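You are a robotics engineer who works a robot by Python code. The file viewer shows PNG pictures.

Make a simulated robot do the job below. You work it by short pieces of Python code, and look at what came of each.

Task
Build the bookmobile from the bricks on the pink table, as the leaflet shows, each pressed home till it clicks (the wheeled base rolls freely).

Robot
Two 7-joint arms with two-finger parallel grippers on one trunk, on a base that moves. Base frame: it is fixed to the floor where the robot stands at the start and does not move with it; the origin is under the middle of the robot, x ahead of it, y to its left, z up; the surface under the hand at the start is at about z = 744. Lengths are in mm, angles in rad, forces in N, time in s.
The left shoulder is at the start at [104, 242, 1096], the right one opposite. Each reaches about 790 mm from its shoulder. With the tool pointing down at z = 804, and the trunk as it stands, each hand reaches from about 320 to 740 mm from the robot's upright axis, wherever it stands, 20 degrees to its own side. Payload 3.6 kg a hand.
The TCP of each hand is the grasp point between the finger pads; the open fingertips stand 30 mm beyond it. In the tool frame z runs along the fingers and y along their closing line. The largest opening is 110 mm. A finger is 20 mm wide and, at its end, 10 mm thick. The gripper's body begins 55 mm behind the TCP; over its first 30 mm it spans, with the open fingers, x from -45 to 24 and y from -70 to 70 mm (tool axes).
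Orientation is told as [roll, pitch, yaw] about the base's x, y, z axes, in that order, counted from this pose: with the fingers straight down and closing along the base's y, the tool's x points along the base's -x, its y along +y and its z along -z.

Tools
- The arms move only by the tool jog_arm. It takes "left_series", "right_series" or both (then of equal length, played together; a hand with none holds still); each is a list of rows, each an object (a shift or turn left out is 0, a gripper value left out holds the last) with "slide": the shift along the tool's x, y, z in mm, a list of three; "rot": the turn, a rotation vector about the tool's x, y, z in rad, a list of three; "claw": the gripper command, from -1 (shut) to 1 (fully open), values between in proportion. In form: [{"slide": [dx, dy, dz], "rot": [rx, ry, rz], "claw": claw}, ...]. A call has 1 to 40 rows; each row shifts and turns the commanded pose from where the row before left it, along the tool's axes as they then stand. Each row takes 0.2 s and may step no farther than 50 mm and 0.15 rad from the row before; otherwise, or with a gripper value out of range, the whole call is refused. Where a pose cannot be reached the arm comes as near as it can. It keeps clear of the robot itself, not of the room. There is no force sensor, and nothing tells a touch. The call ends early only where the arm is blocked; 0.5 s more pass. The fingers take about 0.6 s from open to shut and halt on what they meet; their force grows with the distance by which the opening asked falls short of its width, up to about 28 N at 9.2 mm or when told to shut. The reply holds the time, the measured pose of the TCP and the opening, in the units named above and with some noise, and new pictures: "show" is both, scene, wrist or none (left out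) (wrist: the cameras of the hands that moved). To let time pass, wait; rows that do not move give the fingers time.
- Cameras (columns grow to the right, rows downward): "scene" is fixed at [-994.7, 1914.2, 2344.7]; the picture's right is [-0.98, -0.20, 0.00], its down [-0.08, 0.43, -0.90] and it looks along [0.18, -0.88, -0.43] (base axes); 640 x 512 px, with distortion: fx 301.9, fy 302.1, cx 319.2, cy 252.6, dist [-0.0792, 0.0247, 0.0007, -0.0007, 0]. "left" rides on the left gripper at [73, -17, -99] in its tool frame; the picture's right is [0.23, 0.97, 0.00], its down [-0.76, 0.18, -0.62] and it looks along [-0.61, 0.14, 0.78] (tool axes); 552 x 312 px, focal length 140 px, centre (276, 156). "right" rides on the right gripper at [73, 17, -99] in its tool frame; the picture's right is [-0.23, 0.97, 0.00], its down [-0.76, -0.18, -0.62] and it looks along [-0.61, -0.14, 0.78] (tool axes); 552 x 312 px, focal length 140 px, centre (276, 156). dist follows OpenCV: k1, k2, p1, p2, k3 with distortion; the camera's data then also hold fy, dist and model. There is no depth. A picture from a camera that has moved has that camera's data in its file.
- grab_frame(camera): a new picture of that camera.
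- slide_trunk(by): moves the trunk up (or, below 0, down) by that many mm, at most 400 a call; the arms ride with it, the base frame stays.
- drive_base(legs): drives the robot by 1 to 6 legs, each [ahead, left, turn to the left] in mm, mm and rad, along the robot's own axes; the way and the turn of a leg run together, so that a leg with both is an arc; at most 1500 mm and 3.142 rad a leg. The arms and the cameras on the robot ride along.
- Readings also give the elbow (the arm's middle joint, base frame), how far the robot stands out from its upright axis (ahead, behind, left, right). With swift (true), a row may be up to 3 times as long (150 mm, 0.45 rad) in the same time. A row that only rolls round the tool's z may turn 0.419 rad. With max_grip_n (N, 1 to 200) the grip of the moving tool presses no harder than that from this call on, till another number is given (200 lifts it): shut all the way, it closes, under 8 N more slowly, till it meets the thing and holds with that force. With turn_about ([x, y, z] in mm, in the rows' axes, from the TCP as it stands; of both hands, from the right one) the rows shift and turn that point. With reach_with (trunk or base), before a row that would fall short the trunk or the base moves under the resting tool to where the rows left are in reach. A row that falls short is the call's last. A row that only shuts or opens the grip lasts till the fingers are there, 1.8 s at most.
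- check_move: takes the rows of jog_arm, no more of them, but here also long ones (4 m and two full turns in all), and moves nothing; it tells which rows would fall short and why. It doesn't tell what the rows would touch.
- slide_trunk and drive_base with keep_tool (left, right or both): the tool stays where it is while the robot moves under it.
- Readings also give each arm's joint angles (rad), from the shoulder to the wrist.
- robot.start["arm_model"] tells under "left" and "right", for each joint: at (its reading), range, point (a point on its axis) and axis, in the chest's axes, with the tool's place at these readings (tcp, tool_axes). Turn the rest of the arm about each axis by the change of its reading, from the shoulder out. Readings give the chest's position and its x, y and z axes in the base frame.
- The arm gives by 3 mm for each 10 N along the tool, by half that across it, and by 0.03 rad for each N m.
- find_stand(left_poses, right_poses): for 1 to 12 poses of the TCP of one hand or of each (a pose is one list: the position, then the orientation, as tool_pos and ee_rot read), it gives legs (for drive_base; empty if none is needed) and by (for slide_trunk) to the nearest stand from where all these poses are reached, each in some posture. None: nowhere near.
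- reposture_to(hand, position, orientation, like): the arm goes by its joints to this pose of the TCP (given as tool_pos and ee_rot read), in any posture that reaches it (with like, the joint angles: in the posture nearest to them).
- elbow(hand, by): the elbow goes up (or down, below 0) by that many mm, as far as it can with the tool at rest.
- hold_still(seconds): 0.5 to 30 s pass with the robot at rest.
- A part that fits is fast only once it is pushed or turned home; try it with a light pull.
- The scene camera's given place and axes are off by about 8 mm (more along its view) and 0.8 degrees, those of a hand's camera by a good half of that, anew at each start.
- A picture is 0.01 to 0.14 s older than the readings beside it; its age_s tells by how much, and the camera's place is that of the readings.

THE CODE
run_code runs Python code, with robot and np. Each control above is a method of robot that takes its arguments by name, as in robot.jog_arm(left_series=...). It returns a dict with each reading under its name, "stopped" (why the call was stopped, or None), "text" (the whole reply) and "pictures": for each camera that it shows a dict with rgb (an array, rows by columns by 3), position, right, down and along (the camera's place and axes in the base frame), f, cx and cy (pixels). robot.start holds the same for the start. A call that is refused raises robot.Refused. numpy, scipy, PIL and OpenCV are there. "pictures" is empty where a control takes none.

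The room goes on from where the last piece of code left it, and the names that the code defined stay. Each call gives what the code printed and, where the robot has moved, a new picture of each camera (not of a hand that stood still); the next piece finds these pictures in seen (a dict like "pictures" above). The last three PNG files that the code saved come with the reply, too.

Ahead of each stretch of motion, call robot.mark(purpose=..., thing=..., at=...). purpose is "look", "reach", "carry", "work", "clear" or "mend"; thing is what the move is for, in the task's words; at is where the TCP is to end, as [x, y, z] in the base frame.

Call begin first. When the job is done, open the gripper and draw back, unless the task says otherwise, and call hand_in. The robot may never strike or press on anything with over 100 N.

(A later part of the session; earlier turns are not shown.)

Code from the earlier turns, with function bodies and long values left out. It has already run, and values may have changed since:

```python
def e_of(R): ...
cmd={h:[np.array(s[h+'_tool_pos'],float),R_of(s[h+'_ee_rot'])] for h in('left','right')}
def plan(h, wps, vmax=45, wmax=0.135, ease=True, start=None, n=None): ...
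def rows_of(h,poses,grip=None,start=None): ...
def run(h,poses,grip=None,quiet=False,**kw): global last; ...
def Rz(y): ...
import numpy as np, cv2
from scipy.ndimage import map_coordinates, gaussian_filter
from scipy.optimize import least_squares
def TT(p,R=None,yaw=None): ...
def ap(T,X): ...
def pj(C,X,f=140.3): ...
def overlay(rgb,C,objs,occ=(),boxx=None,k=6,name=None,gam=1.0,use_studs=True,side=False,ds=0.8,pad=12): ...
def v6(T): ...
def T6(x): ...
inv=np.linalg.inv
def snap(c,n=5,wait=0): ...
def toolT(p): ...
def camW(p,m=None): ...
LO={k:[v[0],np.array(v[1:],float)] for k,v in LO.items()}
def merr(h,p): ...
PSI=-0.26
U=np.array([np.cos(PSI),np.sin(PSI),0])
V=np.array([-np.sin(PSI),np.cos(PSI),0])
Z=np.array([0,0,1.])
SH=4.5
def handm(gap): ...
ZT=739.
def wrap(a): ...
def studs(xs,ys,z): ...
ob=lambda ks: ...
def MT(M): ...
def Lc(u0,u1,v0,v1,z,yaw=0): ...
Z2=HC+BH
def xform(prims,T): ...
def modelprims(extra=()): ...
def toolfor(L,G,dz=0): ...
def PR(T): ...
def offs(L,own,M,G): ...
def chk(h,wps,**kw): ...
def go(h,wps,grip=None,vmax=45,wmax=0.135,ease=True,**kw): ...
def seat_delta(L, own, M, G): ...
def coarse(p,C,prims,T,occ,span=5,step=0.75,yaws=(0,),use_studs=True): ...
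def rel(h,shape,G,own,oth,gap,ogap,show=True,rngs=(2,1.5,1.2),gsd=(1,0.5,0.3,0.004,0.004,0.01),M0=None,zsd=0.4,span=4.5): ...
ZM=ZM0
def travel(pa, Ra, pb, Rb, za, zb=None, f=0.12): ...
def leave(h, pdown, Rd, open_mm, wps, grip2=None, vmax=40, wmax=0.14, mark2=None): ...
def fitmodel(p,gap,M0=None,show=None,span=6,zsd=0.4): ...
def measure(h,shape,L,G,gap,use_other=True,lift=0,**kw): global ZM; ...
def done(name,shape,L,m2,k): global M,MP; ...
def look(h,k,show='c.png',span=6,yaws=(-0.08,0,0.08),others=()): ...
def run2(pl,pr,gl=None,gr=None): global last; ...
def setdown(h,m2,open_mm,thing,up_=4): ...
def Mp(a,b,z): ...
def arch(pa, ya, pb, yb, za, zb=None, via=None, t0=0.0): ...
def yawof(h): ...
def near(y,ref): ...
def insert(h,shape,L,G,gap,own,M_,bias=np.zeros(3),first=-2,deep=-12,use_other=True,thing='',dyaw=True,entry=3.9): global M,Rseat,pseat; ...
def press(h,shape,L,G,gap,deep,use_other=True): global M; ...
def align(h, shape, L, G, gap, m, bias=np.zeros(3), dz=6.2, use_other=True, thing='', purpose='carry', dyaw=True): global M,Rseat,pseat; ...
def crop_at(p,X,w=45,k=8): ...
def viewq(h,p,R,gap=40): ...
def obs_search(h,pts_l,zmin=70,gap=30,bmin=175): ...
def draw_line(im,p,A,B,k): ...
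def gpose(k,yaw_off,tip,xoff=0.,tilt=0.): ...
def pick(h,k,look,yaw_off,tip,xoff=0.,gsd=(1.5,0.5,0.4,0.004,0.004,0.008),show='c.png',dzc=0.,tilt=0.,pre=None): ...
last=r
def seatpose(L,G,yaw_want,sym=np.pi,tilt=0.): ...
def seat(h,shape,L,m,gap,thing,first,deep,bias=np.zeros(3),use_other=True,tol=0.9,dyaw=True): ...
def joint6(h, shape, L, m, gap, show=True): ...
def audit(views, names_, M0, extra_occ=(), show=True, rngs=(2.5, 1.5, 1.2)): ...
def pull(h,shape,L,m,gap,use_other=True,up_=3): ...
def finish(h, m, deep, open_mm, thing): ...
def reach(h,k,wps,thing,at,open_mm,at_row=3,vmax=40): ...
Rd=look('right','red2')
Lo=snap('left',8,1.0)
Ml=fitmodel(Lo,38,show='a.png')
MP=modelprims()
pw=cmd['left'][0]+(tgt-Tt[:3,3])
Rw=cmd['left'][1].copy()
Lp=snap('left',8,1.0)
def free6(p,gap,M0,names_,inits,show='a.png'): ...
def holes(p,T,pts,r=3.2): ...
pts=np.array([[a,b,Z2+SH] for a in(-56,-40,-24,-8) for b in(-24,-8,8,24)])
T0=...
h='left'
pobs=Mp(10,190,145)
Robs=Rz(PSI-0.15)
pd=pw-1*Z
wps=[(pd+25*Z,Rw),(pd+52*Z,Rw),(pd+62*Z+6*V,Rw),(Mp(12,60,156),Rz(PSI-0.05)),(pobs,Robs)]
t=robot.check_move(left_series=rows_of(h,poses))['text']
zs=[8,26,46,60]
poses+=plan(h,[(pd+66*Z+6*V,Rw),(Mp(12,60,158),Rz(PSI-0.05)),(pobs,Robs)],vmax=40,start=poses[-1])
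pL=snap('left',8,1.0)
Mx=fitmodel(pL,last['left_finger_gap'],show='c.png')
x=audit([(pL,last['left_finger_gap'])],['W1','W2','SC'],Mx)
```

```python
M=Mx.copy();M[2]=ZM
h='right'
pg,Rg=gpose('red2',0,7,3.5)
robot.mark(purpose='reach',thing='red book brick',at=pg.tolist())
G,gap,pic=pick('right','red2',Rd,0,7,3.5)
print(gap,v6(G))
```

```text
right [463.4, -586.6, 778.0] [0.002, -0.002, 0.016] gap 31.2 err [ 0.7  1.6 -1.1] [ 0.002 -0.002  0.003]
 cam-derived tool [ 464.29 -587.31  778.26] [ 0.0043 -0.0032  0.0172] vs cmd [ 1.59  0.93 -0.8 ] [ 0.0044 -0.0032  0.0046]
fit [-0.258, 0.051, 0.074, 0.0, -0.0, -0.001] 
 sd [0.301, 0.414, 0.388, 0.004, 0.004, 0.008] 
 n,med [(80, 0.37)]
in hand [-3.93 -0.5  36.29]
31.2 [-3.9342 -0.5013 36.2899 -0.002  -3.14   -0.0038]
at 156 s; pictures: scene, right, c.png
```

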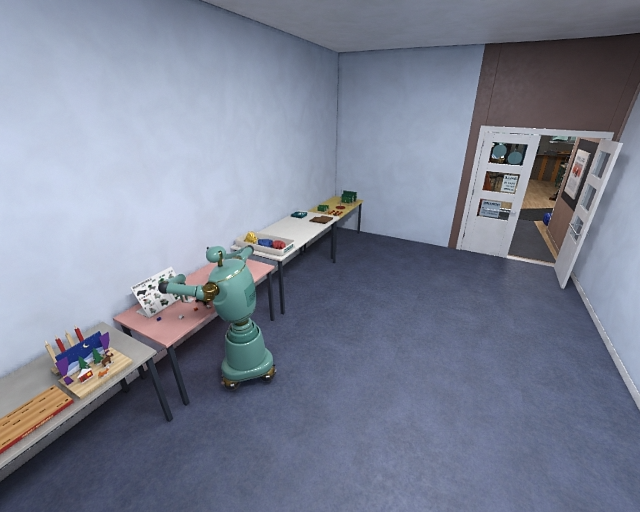

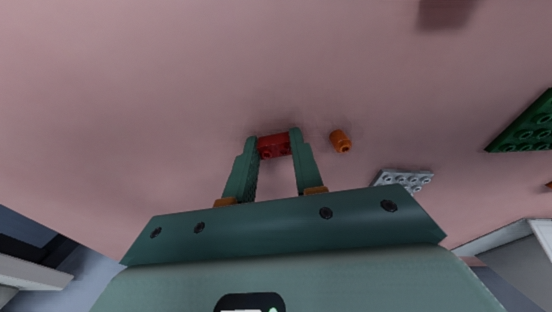

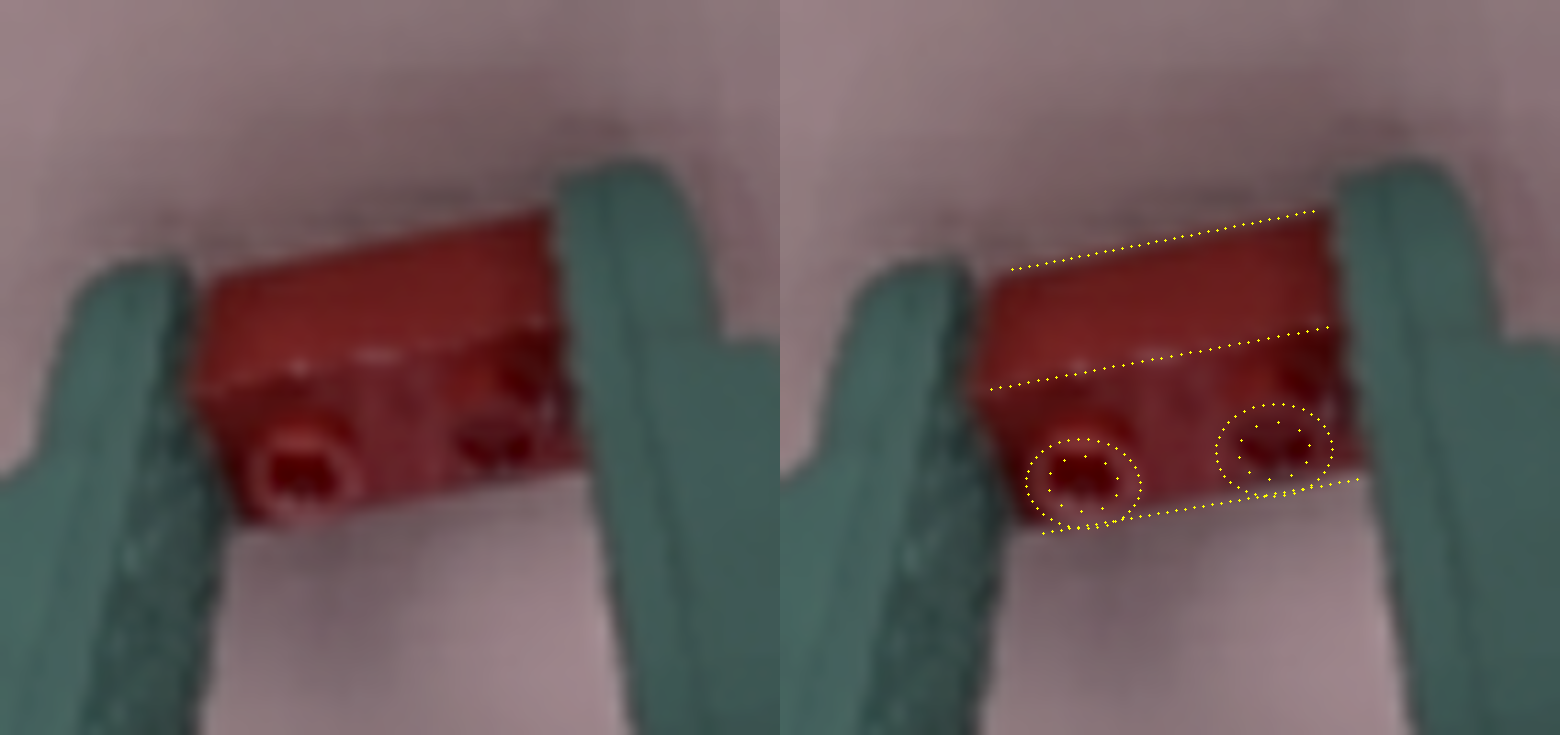

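```python
def hover(h,shape,L,G,gap,thing,za,zb,back=3.5,dz=9,via=None,sym=np.pi,yaw_want=None,side=0.,show=False,vmax=45):
    global Lcur
    yw=M[3] if yaw_want is None else yaw_want
    L2,ps,Rs=seatpose(L,G,yw,sym)
    Um=MT(M)[:3,0];Vm=MT(M)[:3,1]
    pb=ps+dz*Z-back*Um+side*Vm;ya=yawof(h);yb=near(e_of(Rs)[2],yw)
    wps=arch(cmd[h][0],ya,pb,yb,ZT+za,ZT+zb,via=via)
    poses=plan(h,wps[:-2],vmax,0.135)
    poses=poses[:-1]+plan(h,wps[-3:],vmax=20,start=poses[-2])
    if show:
        for p,R in poses: print(ap(inv(MT(M)),p).round(1),round(e_of(R)[2],2))
    t=robot.check_move(**{h+'_series':rows_of(h,poses)})['text'];assert 'every row is in reach' in t,t
    if show: return L2
    robot.mark(purpose='carry',thing=thing,at=pb.tolist())
    run(h,poses);return L2
L=Lc(3,4,1,3,Z2)
hover('right','book',L,G,gap,'red book brick',130,135,via=-55*U,show=True)
```

```text
[  84.1 -459.1   54.9] 0.01
[  84.1 -459.1   92.5] 0.01
[  75.2 -445.8  127.3] 0.01
[  53.1 -408.5  130.6] -0.02
[  30.8 -370.4  131.1] -0.04
[  13.2 -329.9  131.6] -0.06
[  -3.2 -288.9  132. ] -0.08
[ -15.5 -246.5  132.5] -0.11
[ -24.3 -203.4  133.1] -0.13
[ -30.5 -159.7  133.6] -0.16
[ -30.6 -115.5  134.1] -0.18
[-28.  -71.6 134.6] -0.21
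[-22.4 -34.4 135.1] -0.23
[-21.2 -26.9 135.1] -0.23
[-18.4 -11.4 131.4] -0.24
[-15.4   0.5 121.1] -0.25
[-15.4   0.5 104.1] -0.25
[-15.4   0.5  96.5] -0.25
at 156 s; pictures: scene
```

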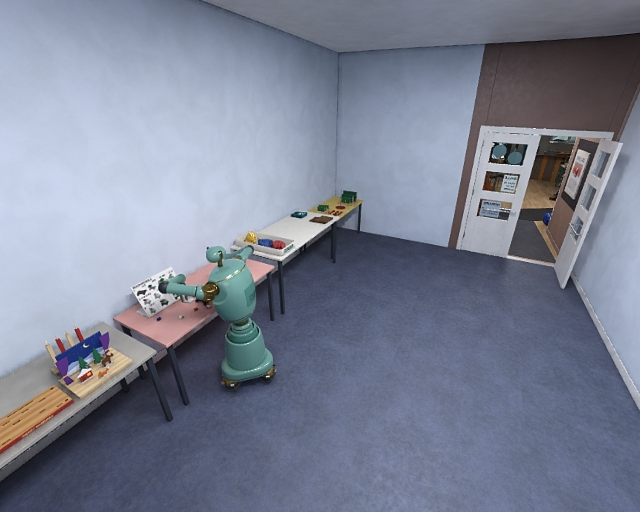

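```python
L=hover('right','book',Lc(3,4,1,3,Z2),G,gap,'red book brick',130,135,via=-55*U)
m=measure('right','book',L,G,gap,gsd=(.7,.3,.5,.004,.006,.006))
```

```text
right [478.9, -117.7, 837.3] [0.0, 0.004, -0.249] gap 31.2 err [-0.   0.6 -1. ] [0.001 0.004 0.   ]
 cam-derived tool [ 479.92 -118.17  837.97] [ 0.0002  0.0017 -0.2485] vs cmd [ 0.98  0.1  -0.32] [0.0006 0.0016 0.0006]
dG [0.331 0.049 0.019 0.    0.    0.   ] dM [ 0.444  0.347 -0.046  0.001] other [ 1.719  0.056 -0.617 -0.002 -0.002  0.002]
brick vs seat: xyz [-3.31 -0.03  8.7 ] rot [-0.0024  0.0036 -0.0008]
at 160 s; pictures: scene, right, a.png, b.png
```

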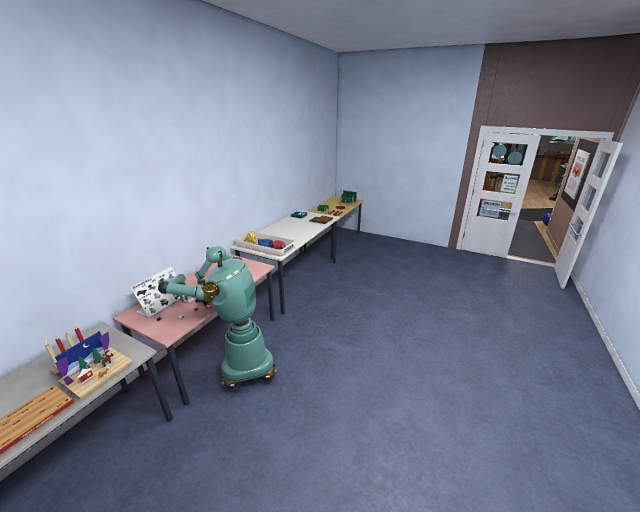

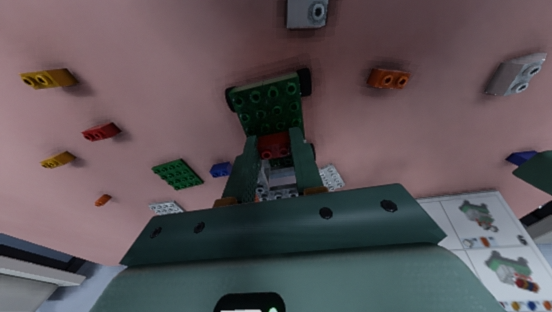

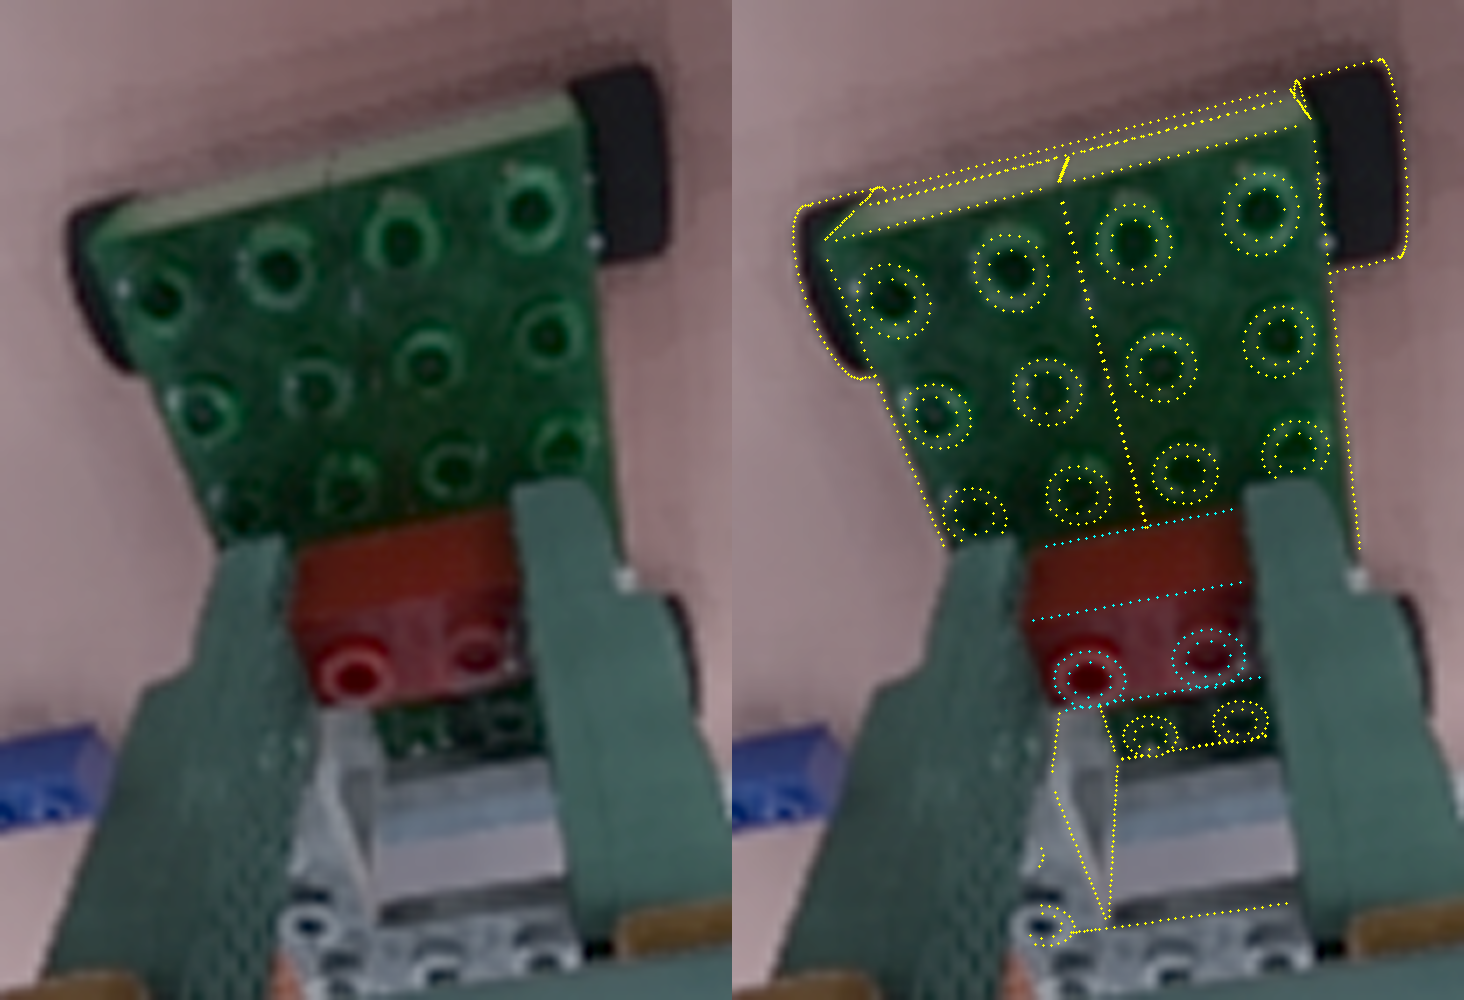

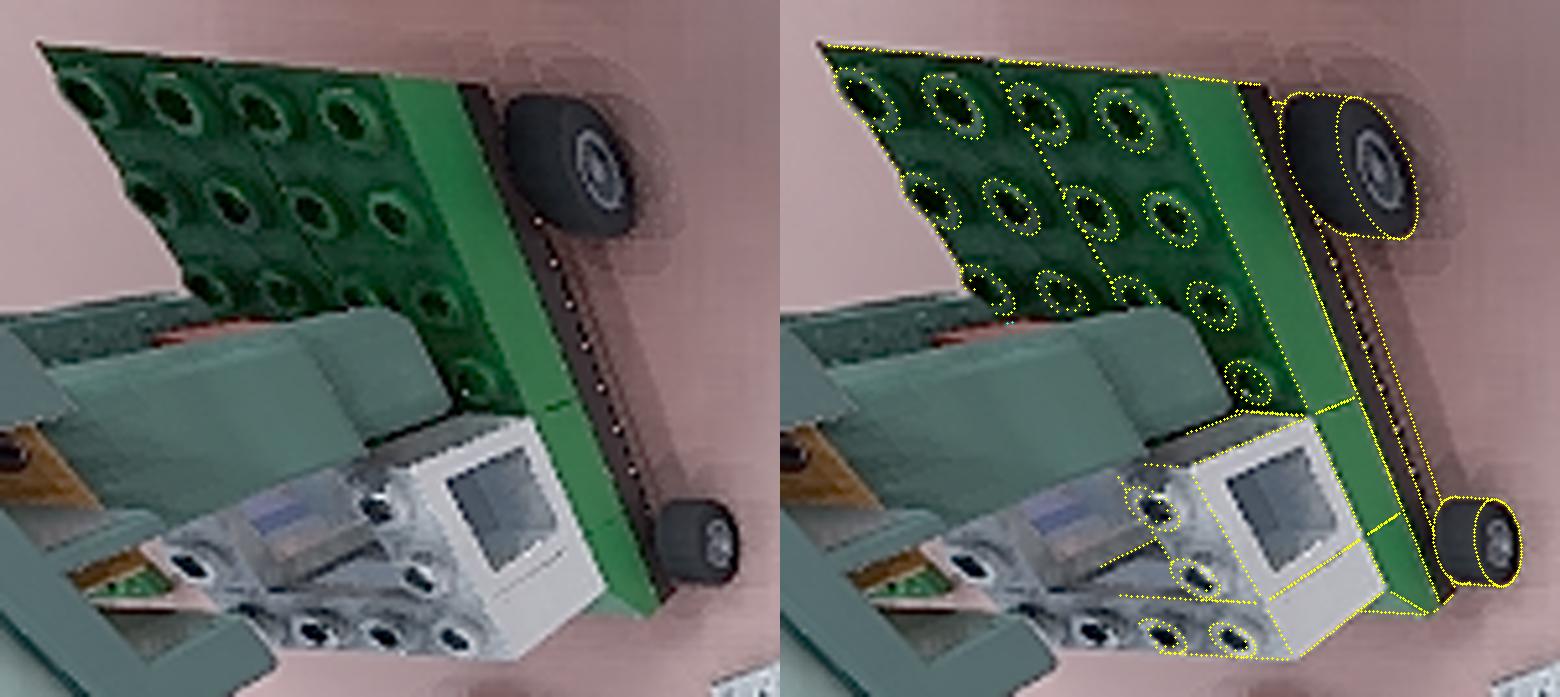

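```python
m,m2,ok=seat('right','book',L,m,gap,'red book brick',0,-6)
```

```text
cam-derived tool [ 482.91 -118.66  835.7 ] [-0.0003  0.0015 -0.249 ] vs cmd [ 0.76  0.38 -0.69] [ 0.0001  0.0015 -0.0008]
dG [ 0.022  0.039 -0.005  0.     0.    -0.   ] dM [-0.022  0.479 -0.503 -0.001] other [ 1.646  0.475 -1.075 -0.002 -0.001  0.001]
brick vs seat: xyz [-0.17 -0.23  6.89] rot [-0.003   0.0035 -0.0004]
 cam-derived tool [ 482.98 -118.17  830.71] [ 0.0019 -0.0006 -0.2485] vs cmd [0.61 0.7  1.22] [ 0.0017 -0.0011 -0.0002]
dG [-0.007  0.031 -0.119  0.    -0.001 -0.   ] dM [-0.263  0.27  -0.211  0.004] other [ 1.933  0.8   -0.836 -0.003 -0.001  0.001]
brick vs seat: xyz [0.19 0.21 1.74] rot [-0.0012  0.0007 -0.0034]
force 4.1
 cam-derived tool [ 484.12 -120.17  829.51] [-0.0004 -0.0028 -0.249 ] vs cmd [ 1.75 -1.3   6.02] [-0.001  -0.0026 -0.0007]
dG [-0.082  0.012 -0.037  0.    -0.001 -0.   ] dM [ 1.238 -2.175 -0.282 -0.   ] other [ 2.499 -1.123 -0.71  -0.002 -0.001  0.001]
brick vs seat: xyz [0.21 0.25 0.54] rot [-0.0033 -0.002  -0.0038]
force 20.1
 cam-derived tool [ 482.96 -118.7   831.54] [ 0.0008  0.0034 -0.2488] vs cmd [ 0.59  0.17 -0.96] [ 0.0016  0.0031 -0.0006]
dG [-0.032  0.026 -0.118  0.    -0.001 -0.   ] dM [-1.379  1.574 -0.349 -0.   ] other [ 2.045  0.532 -0.781 -0.003 -0.003 -0.002]
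brick vs seat: xyz [0.17 0.26 0.59] rot [-0.0022  0.0045 -0.0037]
model [ 0.03  -0.044 -0.425  0.005  0.01   0.   ] joint [ 0.013  0.023  0.884 -0.009 -0.001  0.   ] other [ 2.105  0.657 -0.922 -0.001 -0.001  0.003]
pull: hand rose by 2.03 model by 2.03 holds
at 164 s; pictures: scene, right, a.png, b.png
```

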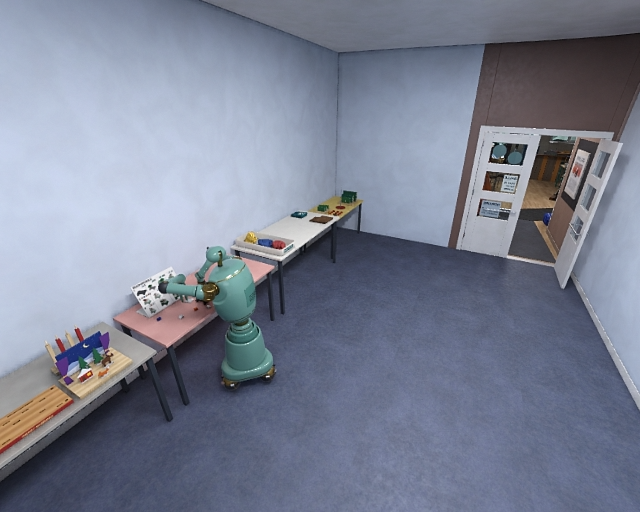

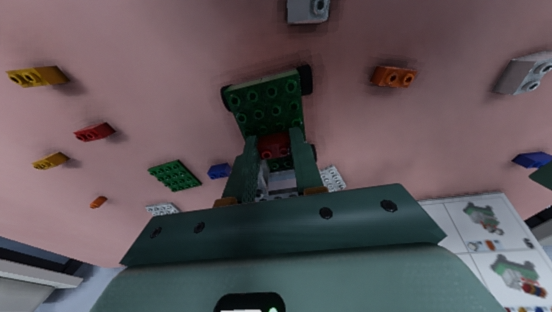

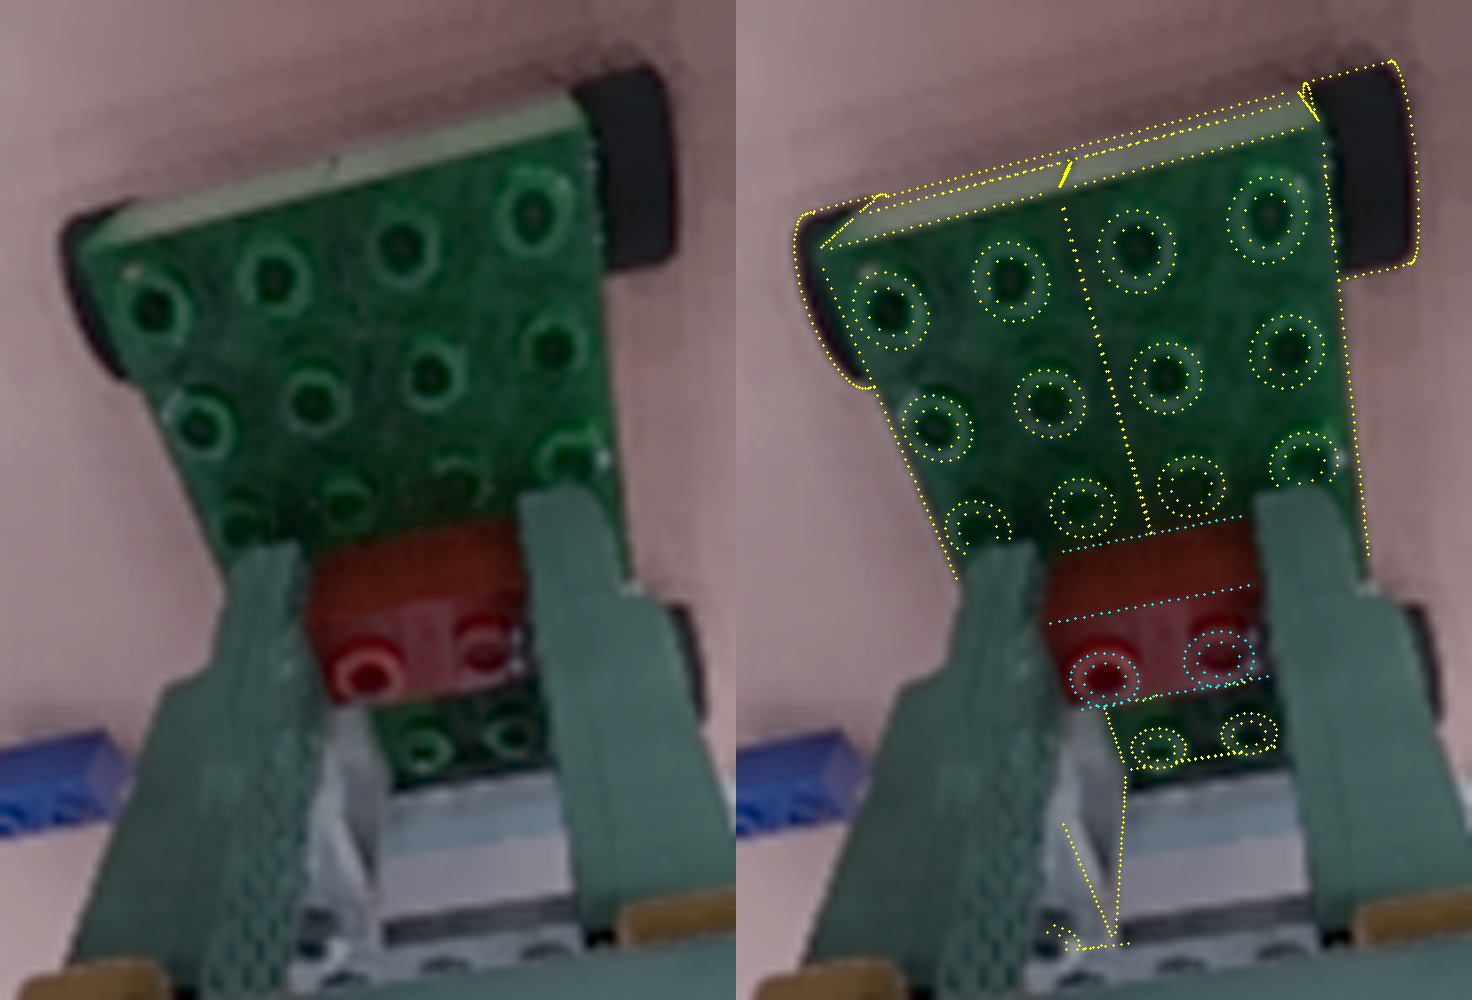

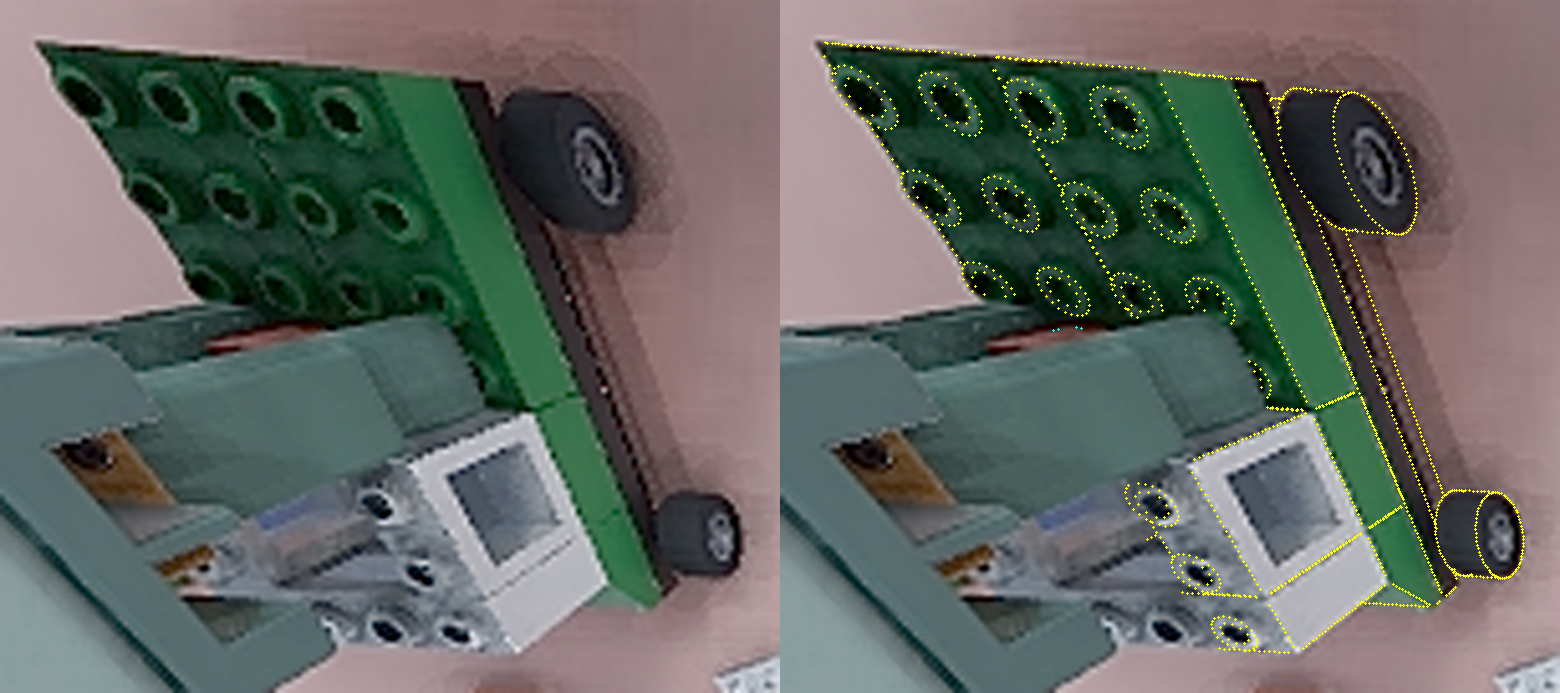

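```python
def away(h,pd,k,thing,rise,za,open_mm,tip=7,xoff=3.5,yaw_off=0,hov=25,back=4,via=None,zb=None,show=False,tilt=0.):
    # rise straight up from the model, then arc to the hover over the next loose brick
    R0=cmd[h][1];ya=yawof(h) if h not in YW else near(yawof(h),YW[h]);Um=MT(M)[:3,0]
    pg,Rg=gpose(k,yaw_off,tip,xoff);pb=pg+hov*Z;yb=LO[k][1][2]+yaw_off
    n=int(np.ceil(rise/22))+1
    fr=np.array([0.15,0.5,1]) if n<=3 else np.r_[0.12,np.linspace(0.12,1,n)[1:]]
    poses=[(pd+f*rise*Z-min(1,2.5*f)*back*Um,R0) for f in fr]
    p1=poses[-1][0]
    w=arch(p1,ya,pb,yb,max(ZT+za,p1[2]+6),ZT+(zb or 95),via=via)[1:]
    poses+=plan(h,w,42,0.135,start=poses[-1])
    if show:
        for p,R in poses: print(ap(inv(MT(M)),p).round(1),round(e_of(R)[2],2))
    t=robot.check_move(**{h+'_series':rows_of(h,poses)})['text'];assert 'every row is in reach' in t,t
    if show: return
    robot.mark(purpose='reach',thing=thing,at=pg.tolist())
    run(h,poses,{len(fr)+2:open_mm});YW[h]=yb
YW={}
pd=finish('right',m,-8,44,'red book brick')
print(last['right_finger_gap'])
done('R3','book',L,m2,'red2')
away('right',pd,'ye2','yellow book brick',44,135,50,via=-20*U,show=True)
```

```text
44.1
[-13.4   0.3  94. ] -0.25
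[-15.9   0.3 109.4] -0.25
[-15.9   0.3 131.4] -0.25
[-19.6 -14.8 136.5] -0.25
[-26.4 -48.5 133.3] -0.24
[-33.2 -88.6 128.1] -0.24
[ -38.3 -128.9  122.8] -0.24
[ -40.9 -169.5  117.5] -0.23
[ -41.4 -210.1  112.2] -0.23
[ -40.1 -250.7  106.9] -0.22
[ -37.  -291.2  101.6] -0.22
[ -31.5 -331.5   96.3] -0.22
[ -27.2 -357.7   78.7] -0.21
[ -27.2 -357.7   62.3] -0.21
Traceback (most recent call last):
  File "code85", line 21, in <module>
    away('right',pd,'ye2','yellow book brick',44,135,50,via=-20*U,show=True)
    ~~~~^^^^^^^^^^^^^^^^^^^^^^^^^^^^^^^^^^^^^^^^^^^^^^^^^^^^^^^^^^^^^^^^^^^^
  File "code85", line 13, in away
    t=robot.check_move(**{h+'_series':rows_of(h,poses)})['text'];assert 'every row is in reach' in t,t
                                                                        ^^^^^^^^^^^^^^^^^^^^^^^^^^^^
AssertionError: right hand would fall short: row 8, 9, 10 (row 8: joint 4 at its end (1 is at the shoulder); short by 29.0 mm and 0.0 rad; another posture of the arm reaches the last pose; with reach_with the robot looks for a place from which the rows are in reach)
at 166 s; pictures: scene, right
```

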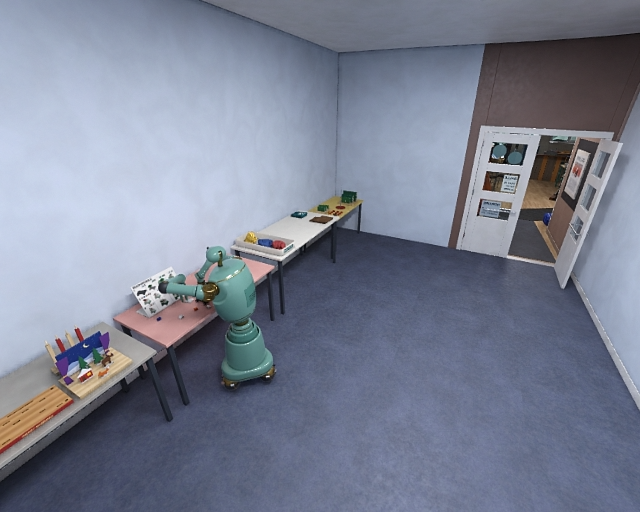

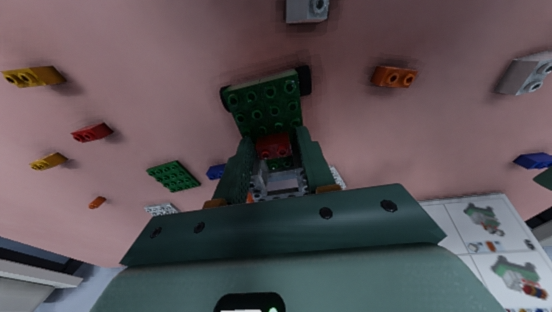

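```python
for vx in (20,30,40,50):
    try:
        away('right',pd,'ye2','yellow book brick',52,142,50,via=np.array([vx,0,0.]),zb=90,show=True);print('ok',vx);break
    except AssertionError as e: print(vx,str(e)[:120])
away('right',pd,'ye2','yellow book brick',52,142,50,via=np.array([vx+5,0,0.]),zb=90)
Rd=look('right','ye2');print(LO['ye2'])
```

```text
[-13.1   0.3  93.6] -0.25
[-15.9   0.3 108.9] -0.25
[-15.9   0.3 124.2] -0.25
[-15.9   0.3 139.4] -0.25
[-13.1 -14.8 144.7] -0.25
[ -8.4 -48.4 139.8] -0.24
[ -4.3 -88.2 132.7] -0.24
[  -2.1 -128.1  125.7] -0.23
[  -2.1 -168.1  118.8] -0.23
[  -4.3 -208.1  112. ] -0.23
[  -8.1 -248.   105.3] -0.22
[ -13.4 -287.7   98.7] -0.22
[ -20.7 -327.1   92.2] -0.22
[ -27.1 -357.5   78.4] -0.21
[ -27.2 -357.7   62.3] -0.21
ok 20
right [380.9, -462.4, 803.0] [-0.004, 0.0, -0.212] gap 50.1 err [-0.3  0.2 -1.1] [-0.004  0.001  0.   ]
 cam-derived tool [ 382.55 -462.97  804.9 ] [-0.0024  0.0019 -0.212 ] vs cmd [ 1.39 -0.35  0.84] [-0.0019  0.0024  0.0004]
fit [383.327, -465.599, -0.182, 742.06] 
 sd [0.238, 0.276, 0.026, 0.01] 
 n,med [(120, 0.28)]
['book', array([ 383.3271, -465.5991,   -0.1822])]
at 170 s; pictures: scene, right, c.png
```

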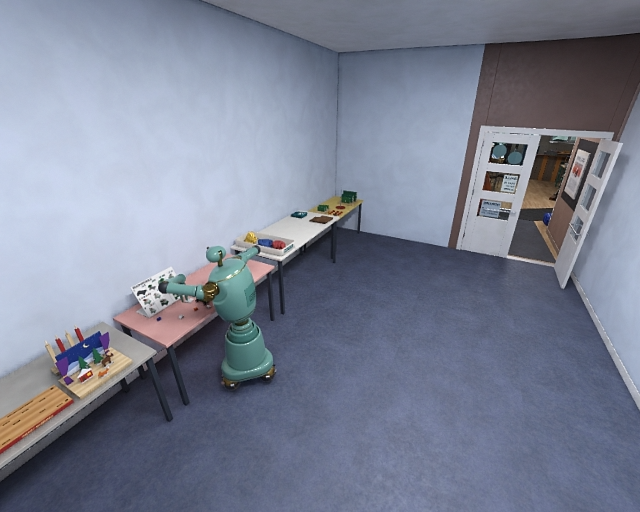

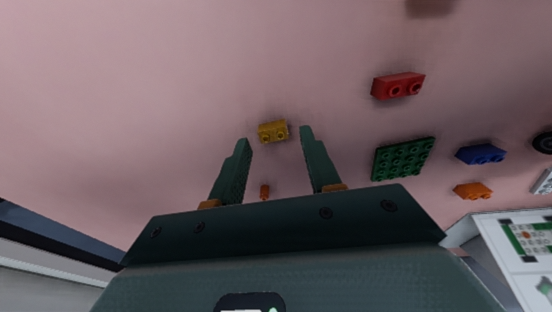

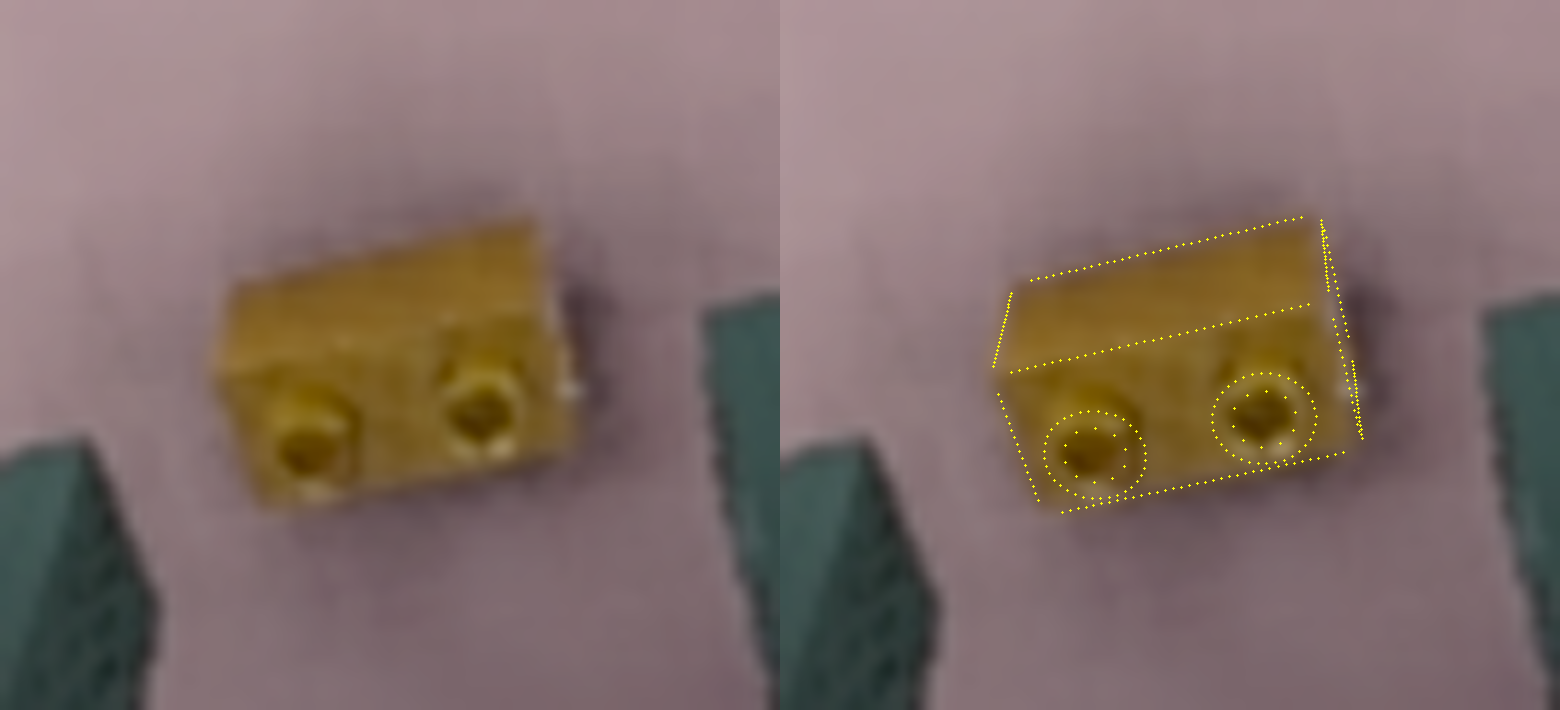

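```python
pL=snap('left',8,0.2)
Mx=fitmodel(pL,last['left_finger_gap'])
x=audit([(pL,last['left_finger_gap'])],['W1','W2','R3'],Mx)
G,gap,pic=pick('right','ye2',Rd,0,7,3.5)
print(gap,v6(G))
for vx in (10,20,30,40,50):
    try:
        hover('right','book',Lc(2,3,1,3,Z2),G,gap,'yellow book brick',100,128,via=np.array([vx,0,0.]),show=True);print('ok',vx);break
    except AssertionError as e: print(vx,str(e)[:120])
```

```text
model [ 492.32  -122.538  742.489   -0.246]
W1 [ 0.033  0.004  0.146 -0.006  0.004  0.001]
W2 [ 0.022 -0.012  0.232  0.007  0.003  0.   ]
R3 [ 0.081  0.02   0.194 -0.004  0.    -0.001]
right [379.3, -464.8, 779.0] [-0.002, 0.005, -0.185] gap 31.2 err [ 0.5 -0.1 -0.1] [-0.001  0.005 -0.003]
 cam-derived tool [ 379.82 -465.62  779.47] [-0.0033  0.0025 -0.1851] vs cmd [ 0.97 -0.92  0.41] [-0.0028  0.0031 -0.0029]
fit [-0.193, 0.031, 0.041, 0.0, 0.0, -0.001] 
 sd [0.307, 0.392, 0.387, 0.004, 0.004, 0.008] 
 n,med [(84, 0.25)]
in hand [-3.71 -0.52 37.44]
31.2 [-3.7121 -0.5212 37.4431  0.0022  3.1404 -0.0022]
[ -28.9 -360.3   54.1] -0.18
[ -28.8 -358.9   89.1] -0.18
[ -25.6 -320.4  102.1] -0.19
[ -22.8 -278.6  105.6] -0.2
[ -21.1 -236.7  109.2] -0.2
[ -20.5 -194.8  112.8] -0.21
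[ -20.9 -152.9  116.4] -0.22
[ -22.3 -111.   120. ] -0.23
[-24.6 -69.2 123.7] -0.23
[-27.8 -33.7 126.8] -0.24
[-28.4 -27.2 127.4] -0.24
[-29.6 -13.5 125.8] -0.24
[-31.   -1.5 117.7] -0.24
[-31.2   0.5 104.2] -0.24
[-31.2   0.5  97.6] -0.24
ok 10
at 172 s; pictures: scene, right, a.png, c.png
```

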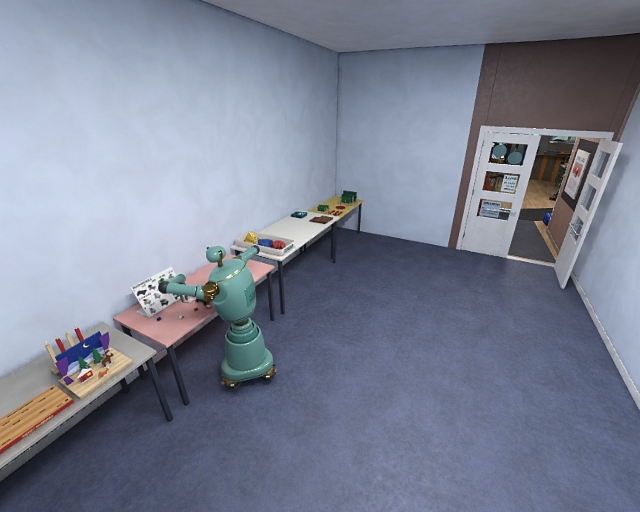

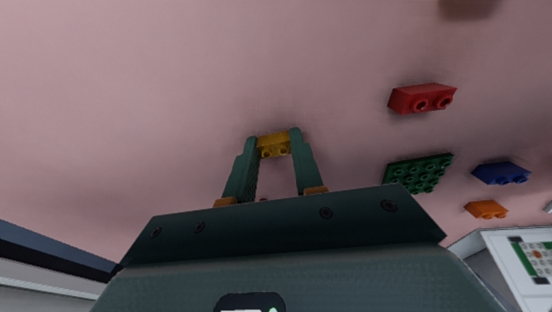

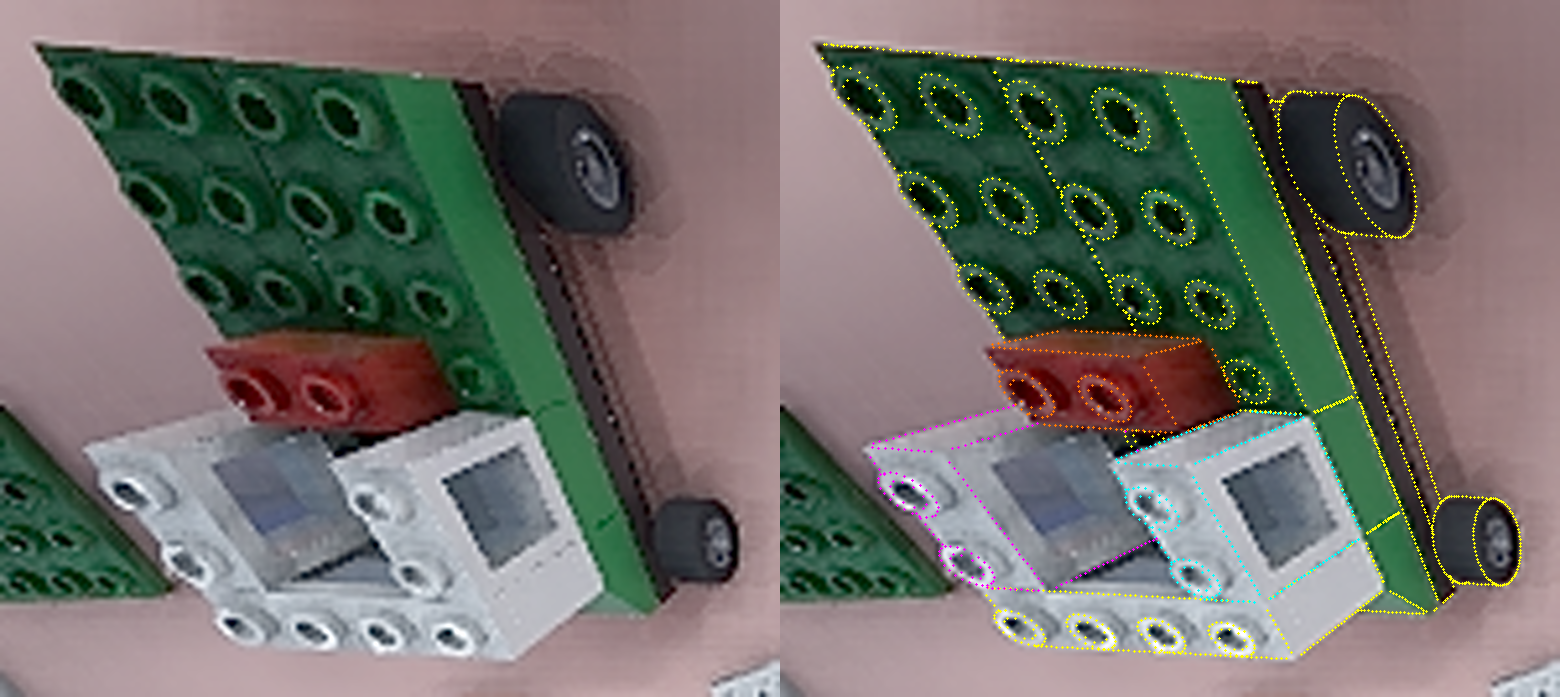

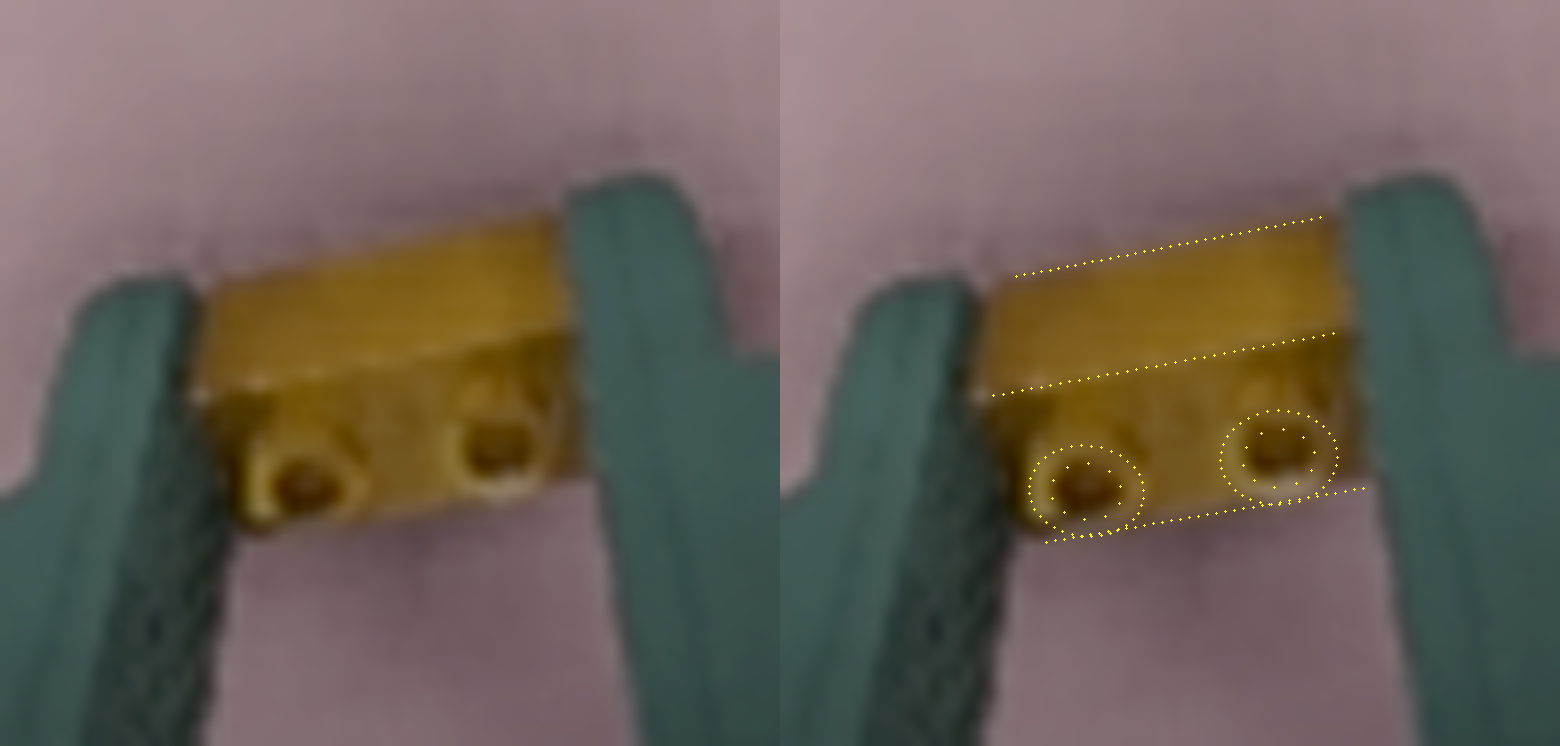

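```python
M=Mx.copy();M[2]=ZM
L=hover('right','book',Lc(2,3,1,3,Z2),G,gap,'yellow book brick',100,128,via=np.array([10,0,0.]),back=3)
m=measure('right','book',L,G,gap,gsd=(.7,.3,.5,.004,.006,.006))
```

```text
right [463.5, -115.6, 838.5] [-0.002, 0.002, -0.243] gap 31.2 err [ 0.8 -1.  -0.9] [-0.001  0.002  0.004]
 cam-derived tool [ 463.62 -115.22  838.49] [-0.0038  0.001  -0.2448] vs cmd [ 0.96 -0.66 -0.95] [-0.0034  0.0019  0.0022]
dG [ 0.242  0.033 -0.034  0.     0.001 -0.001] dM [ 1.295  0.024 -0.008  0.001] other [ 1.325  0.134 -0.605 -0.002 -0.003  0.002]
brick vs seat: xyz [-3.44 -0.83  8.09] rot [-0.0026  0.0007  0.0022]
at 176 s; pictures: scene, right, a.png, b.png
```

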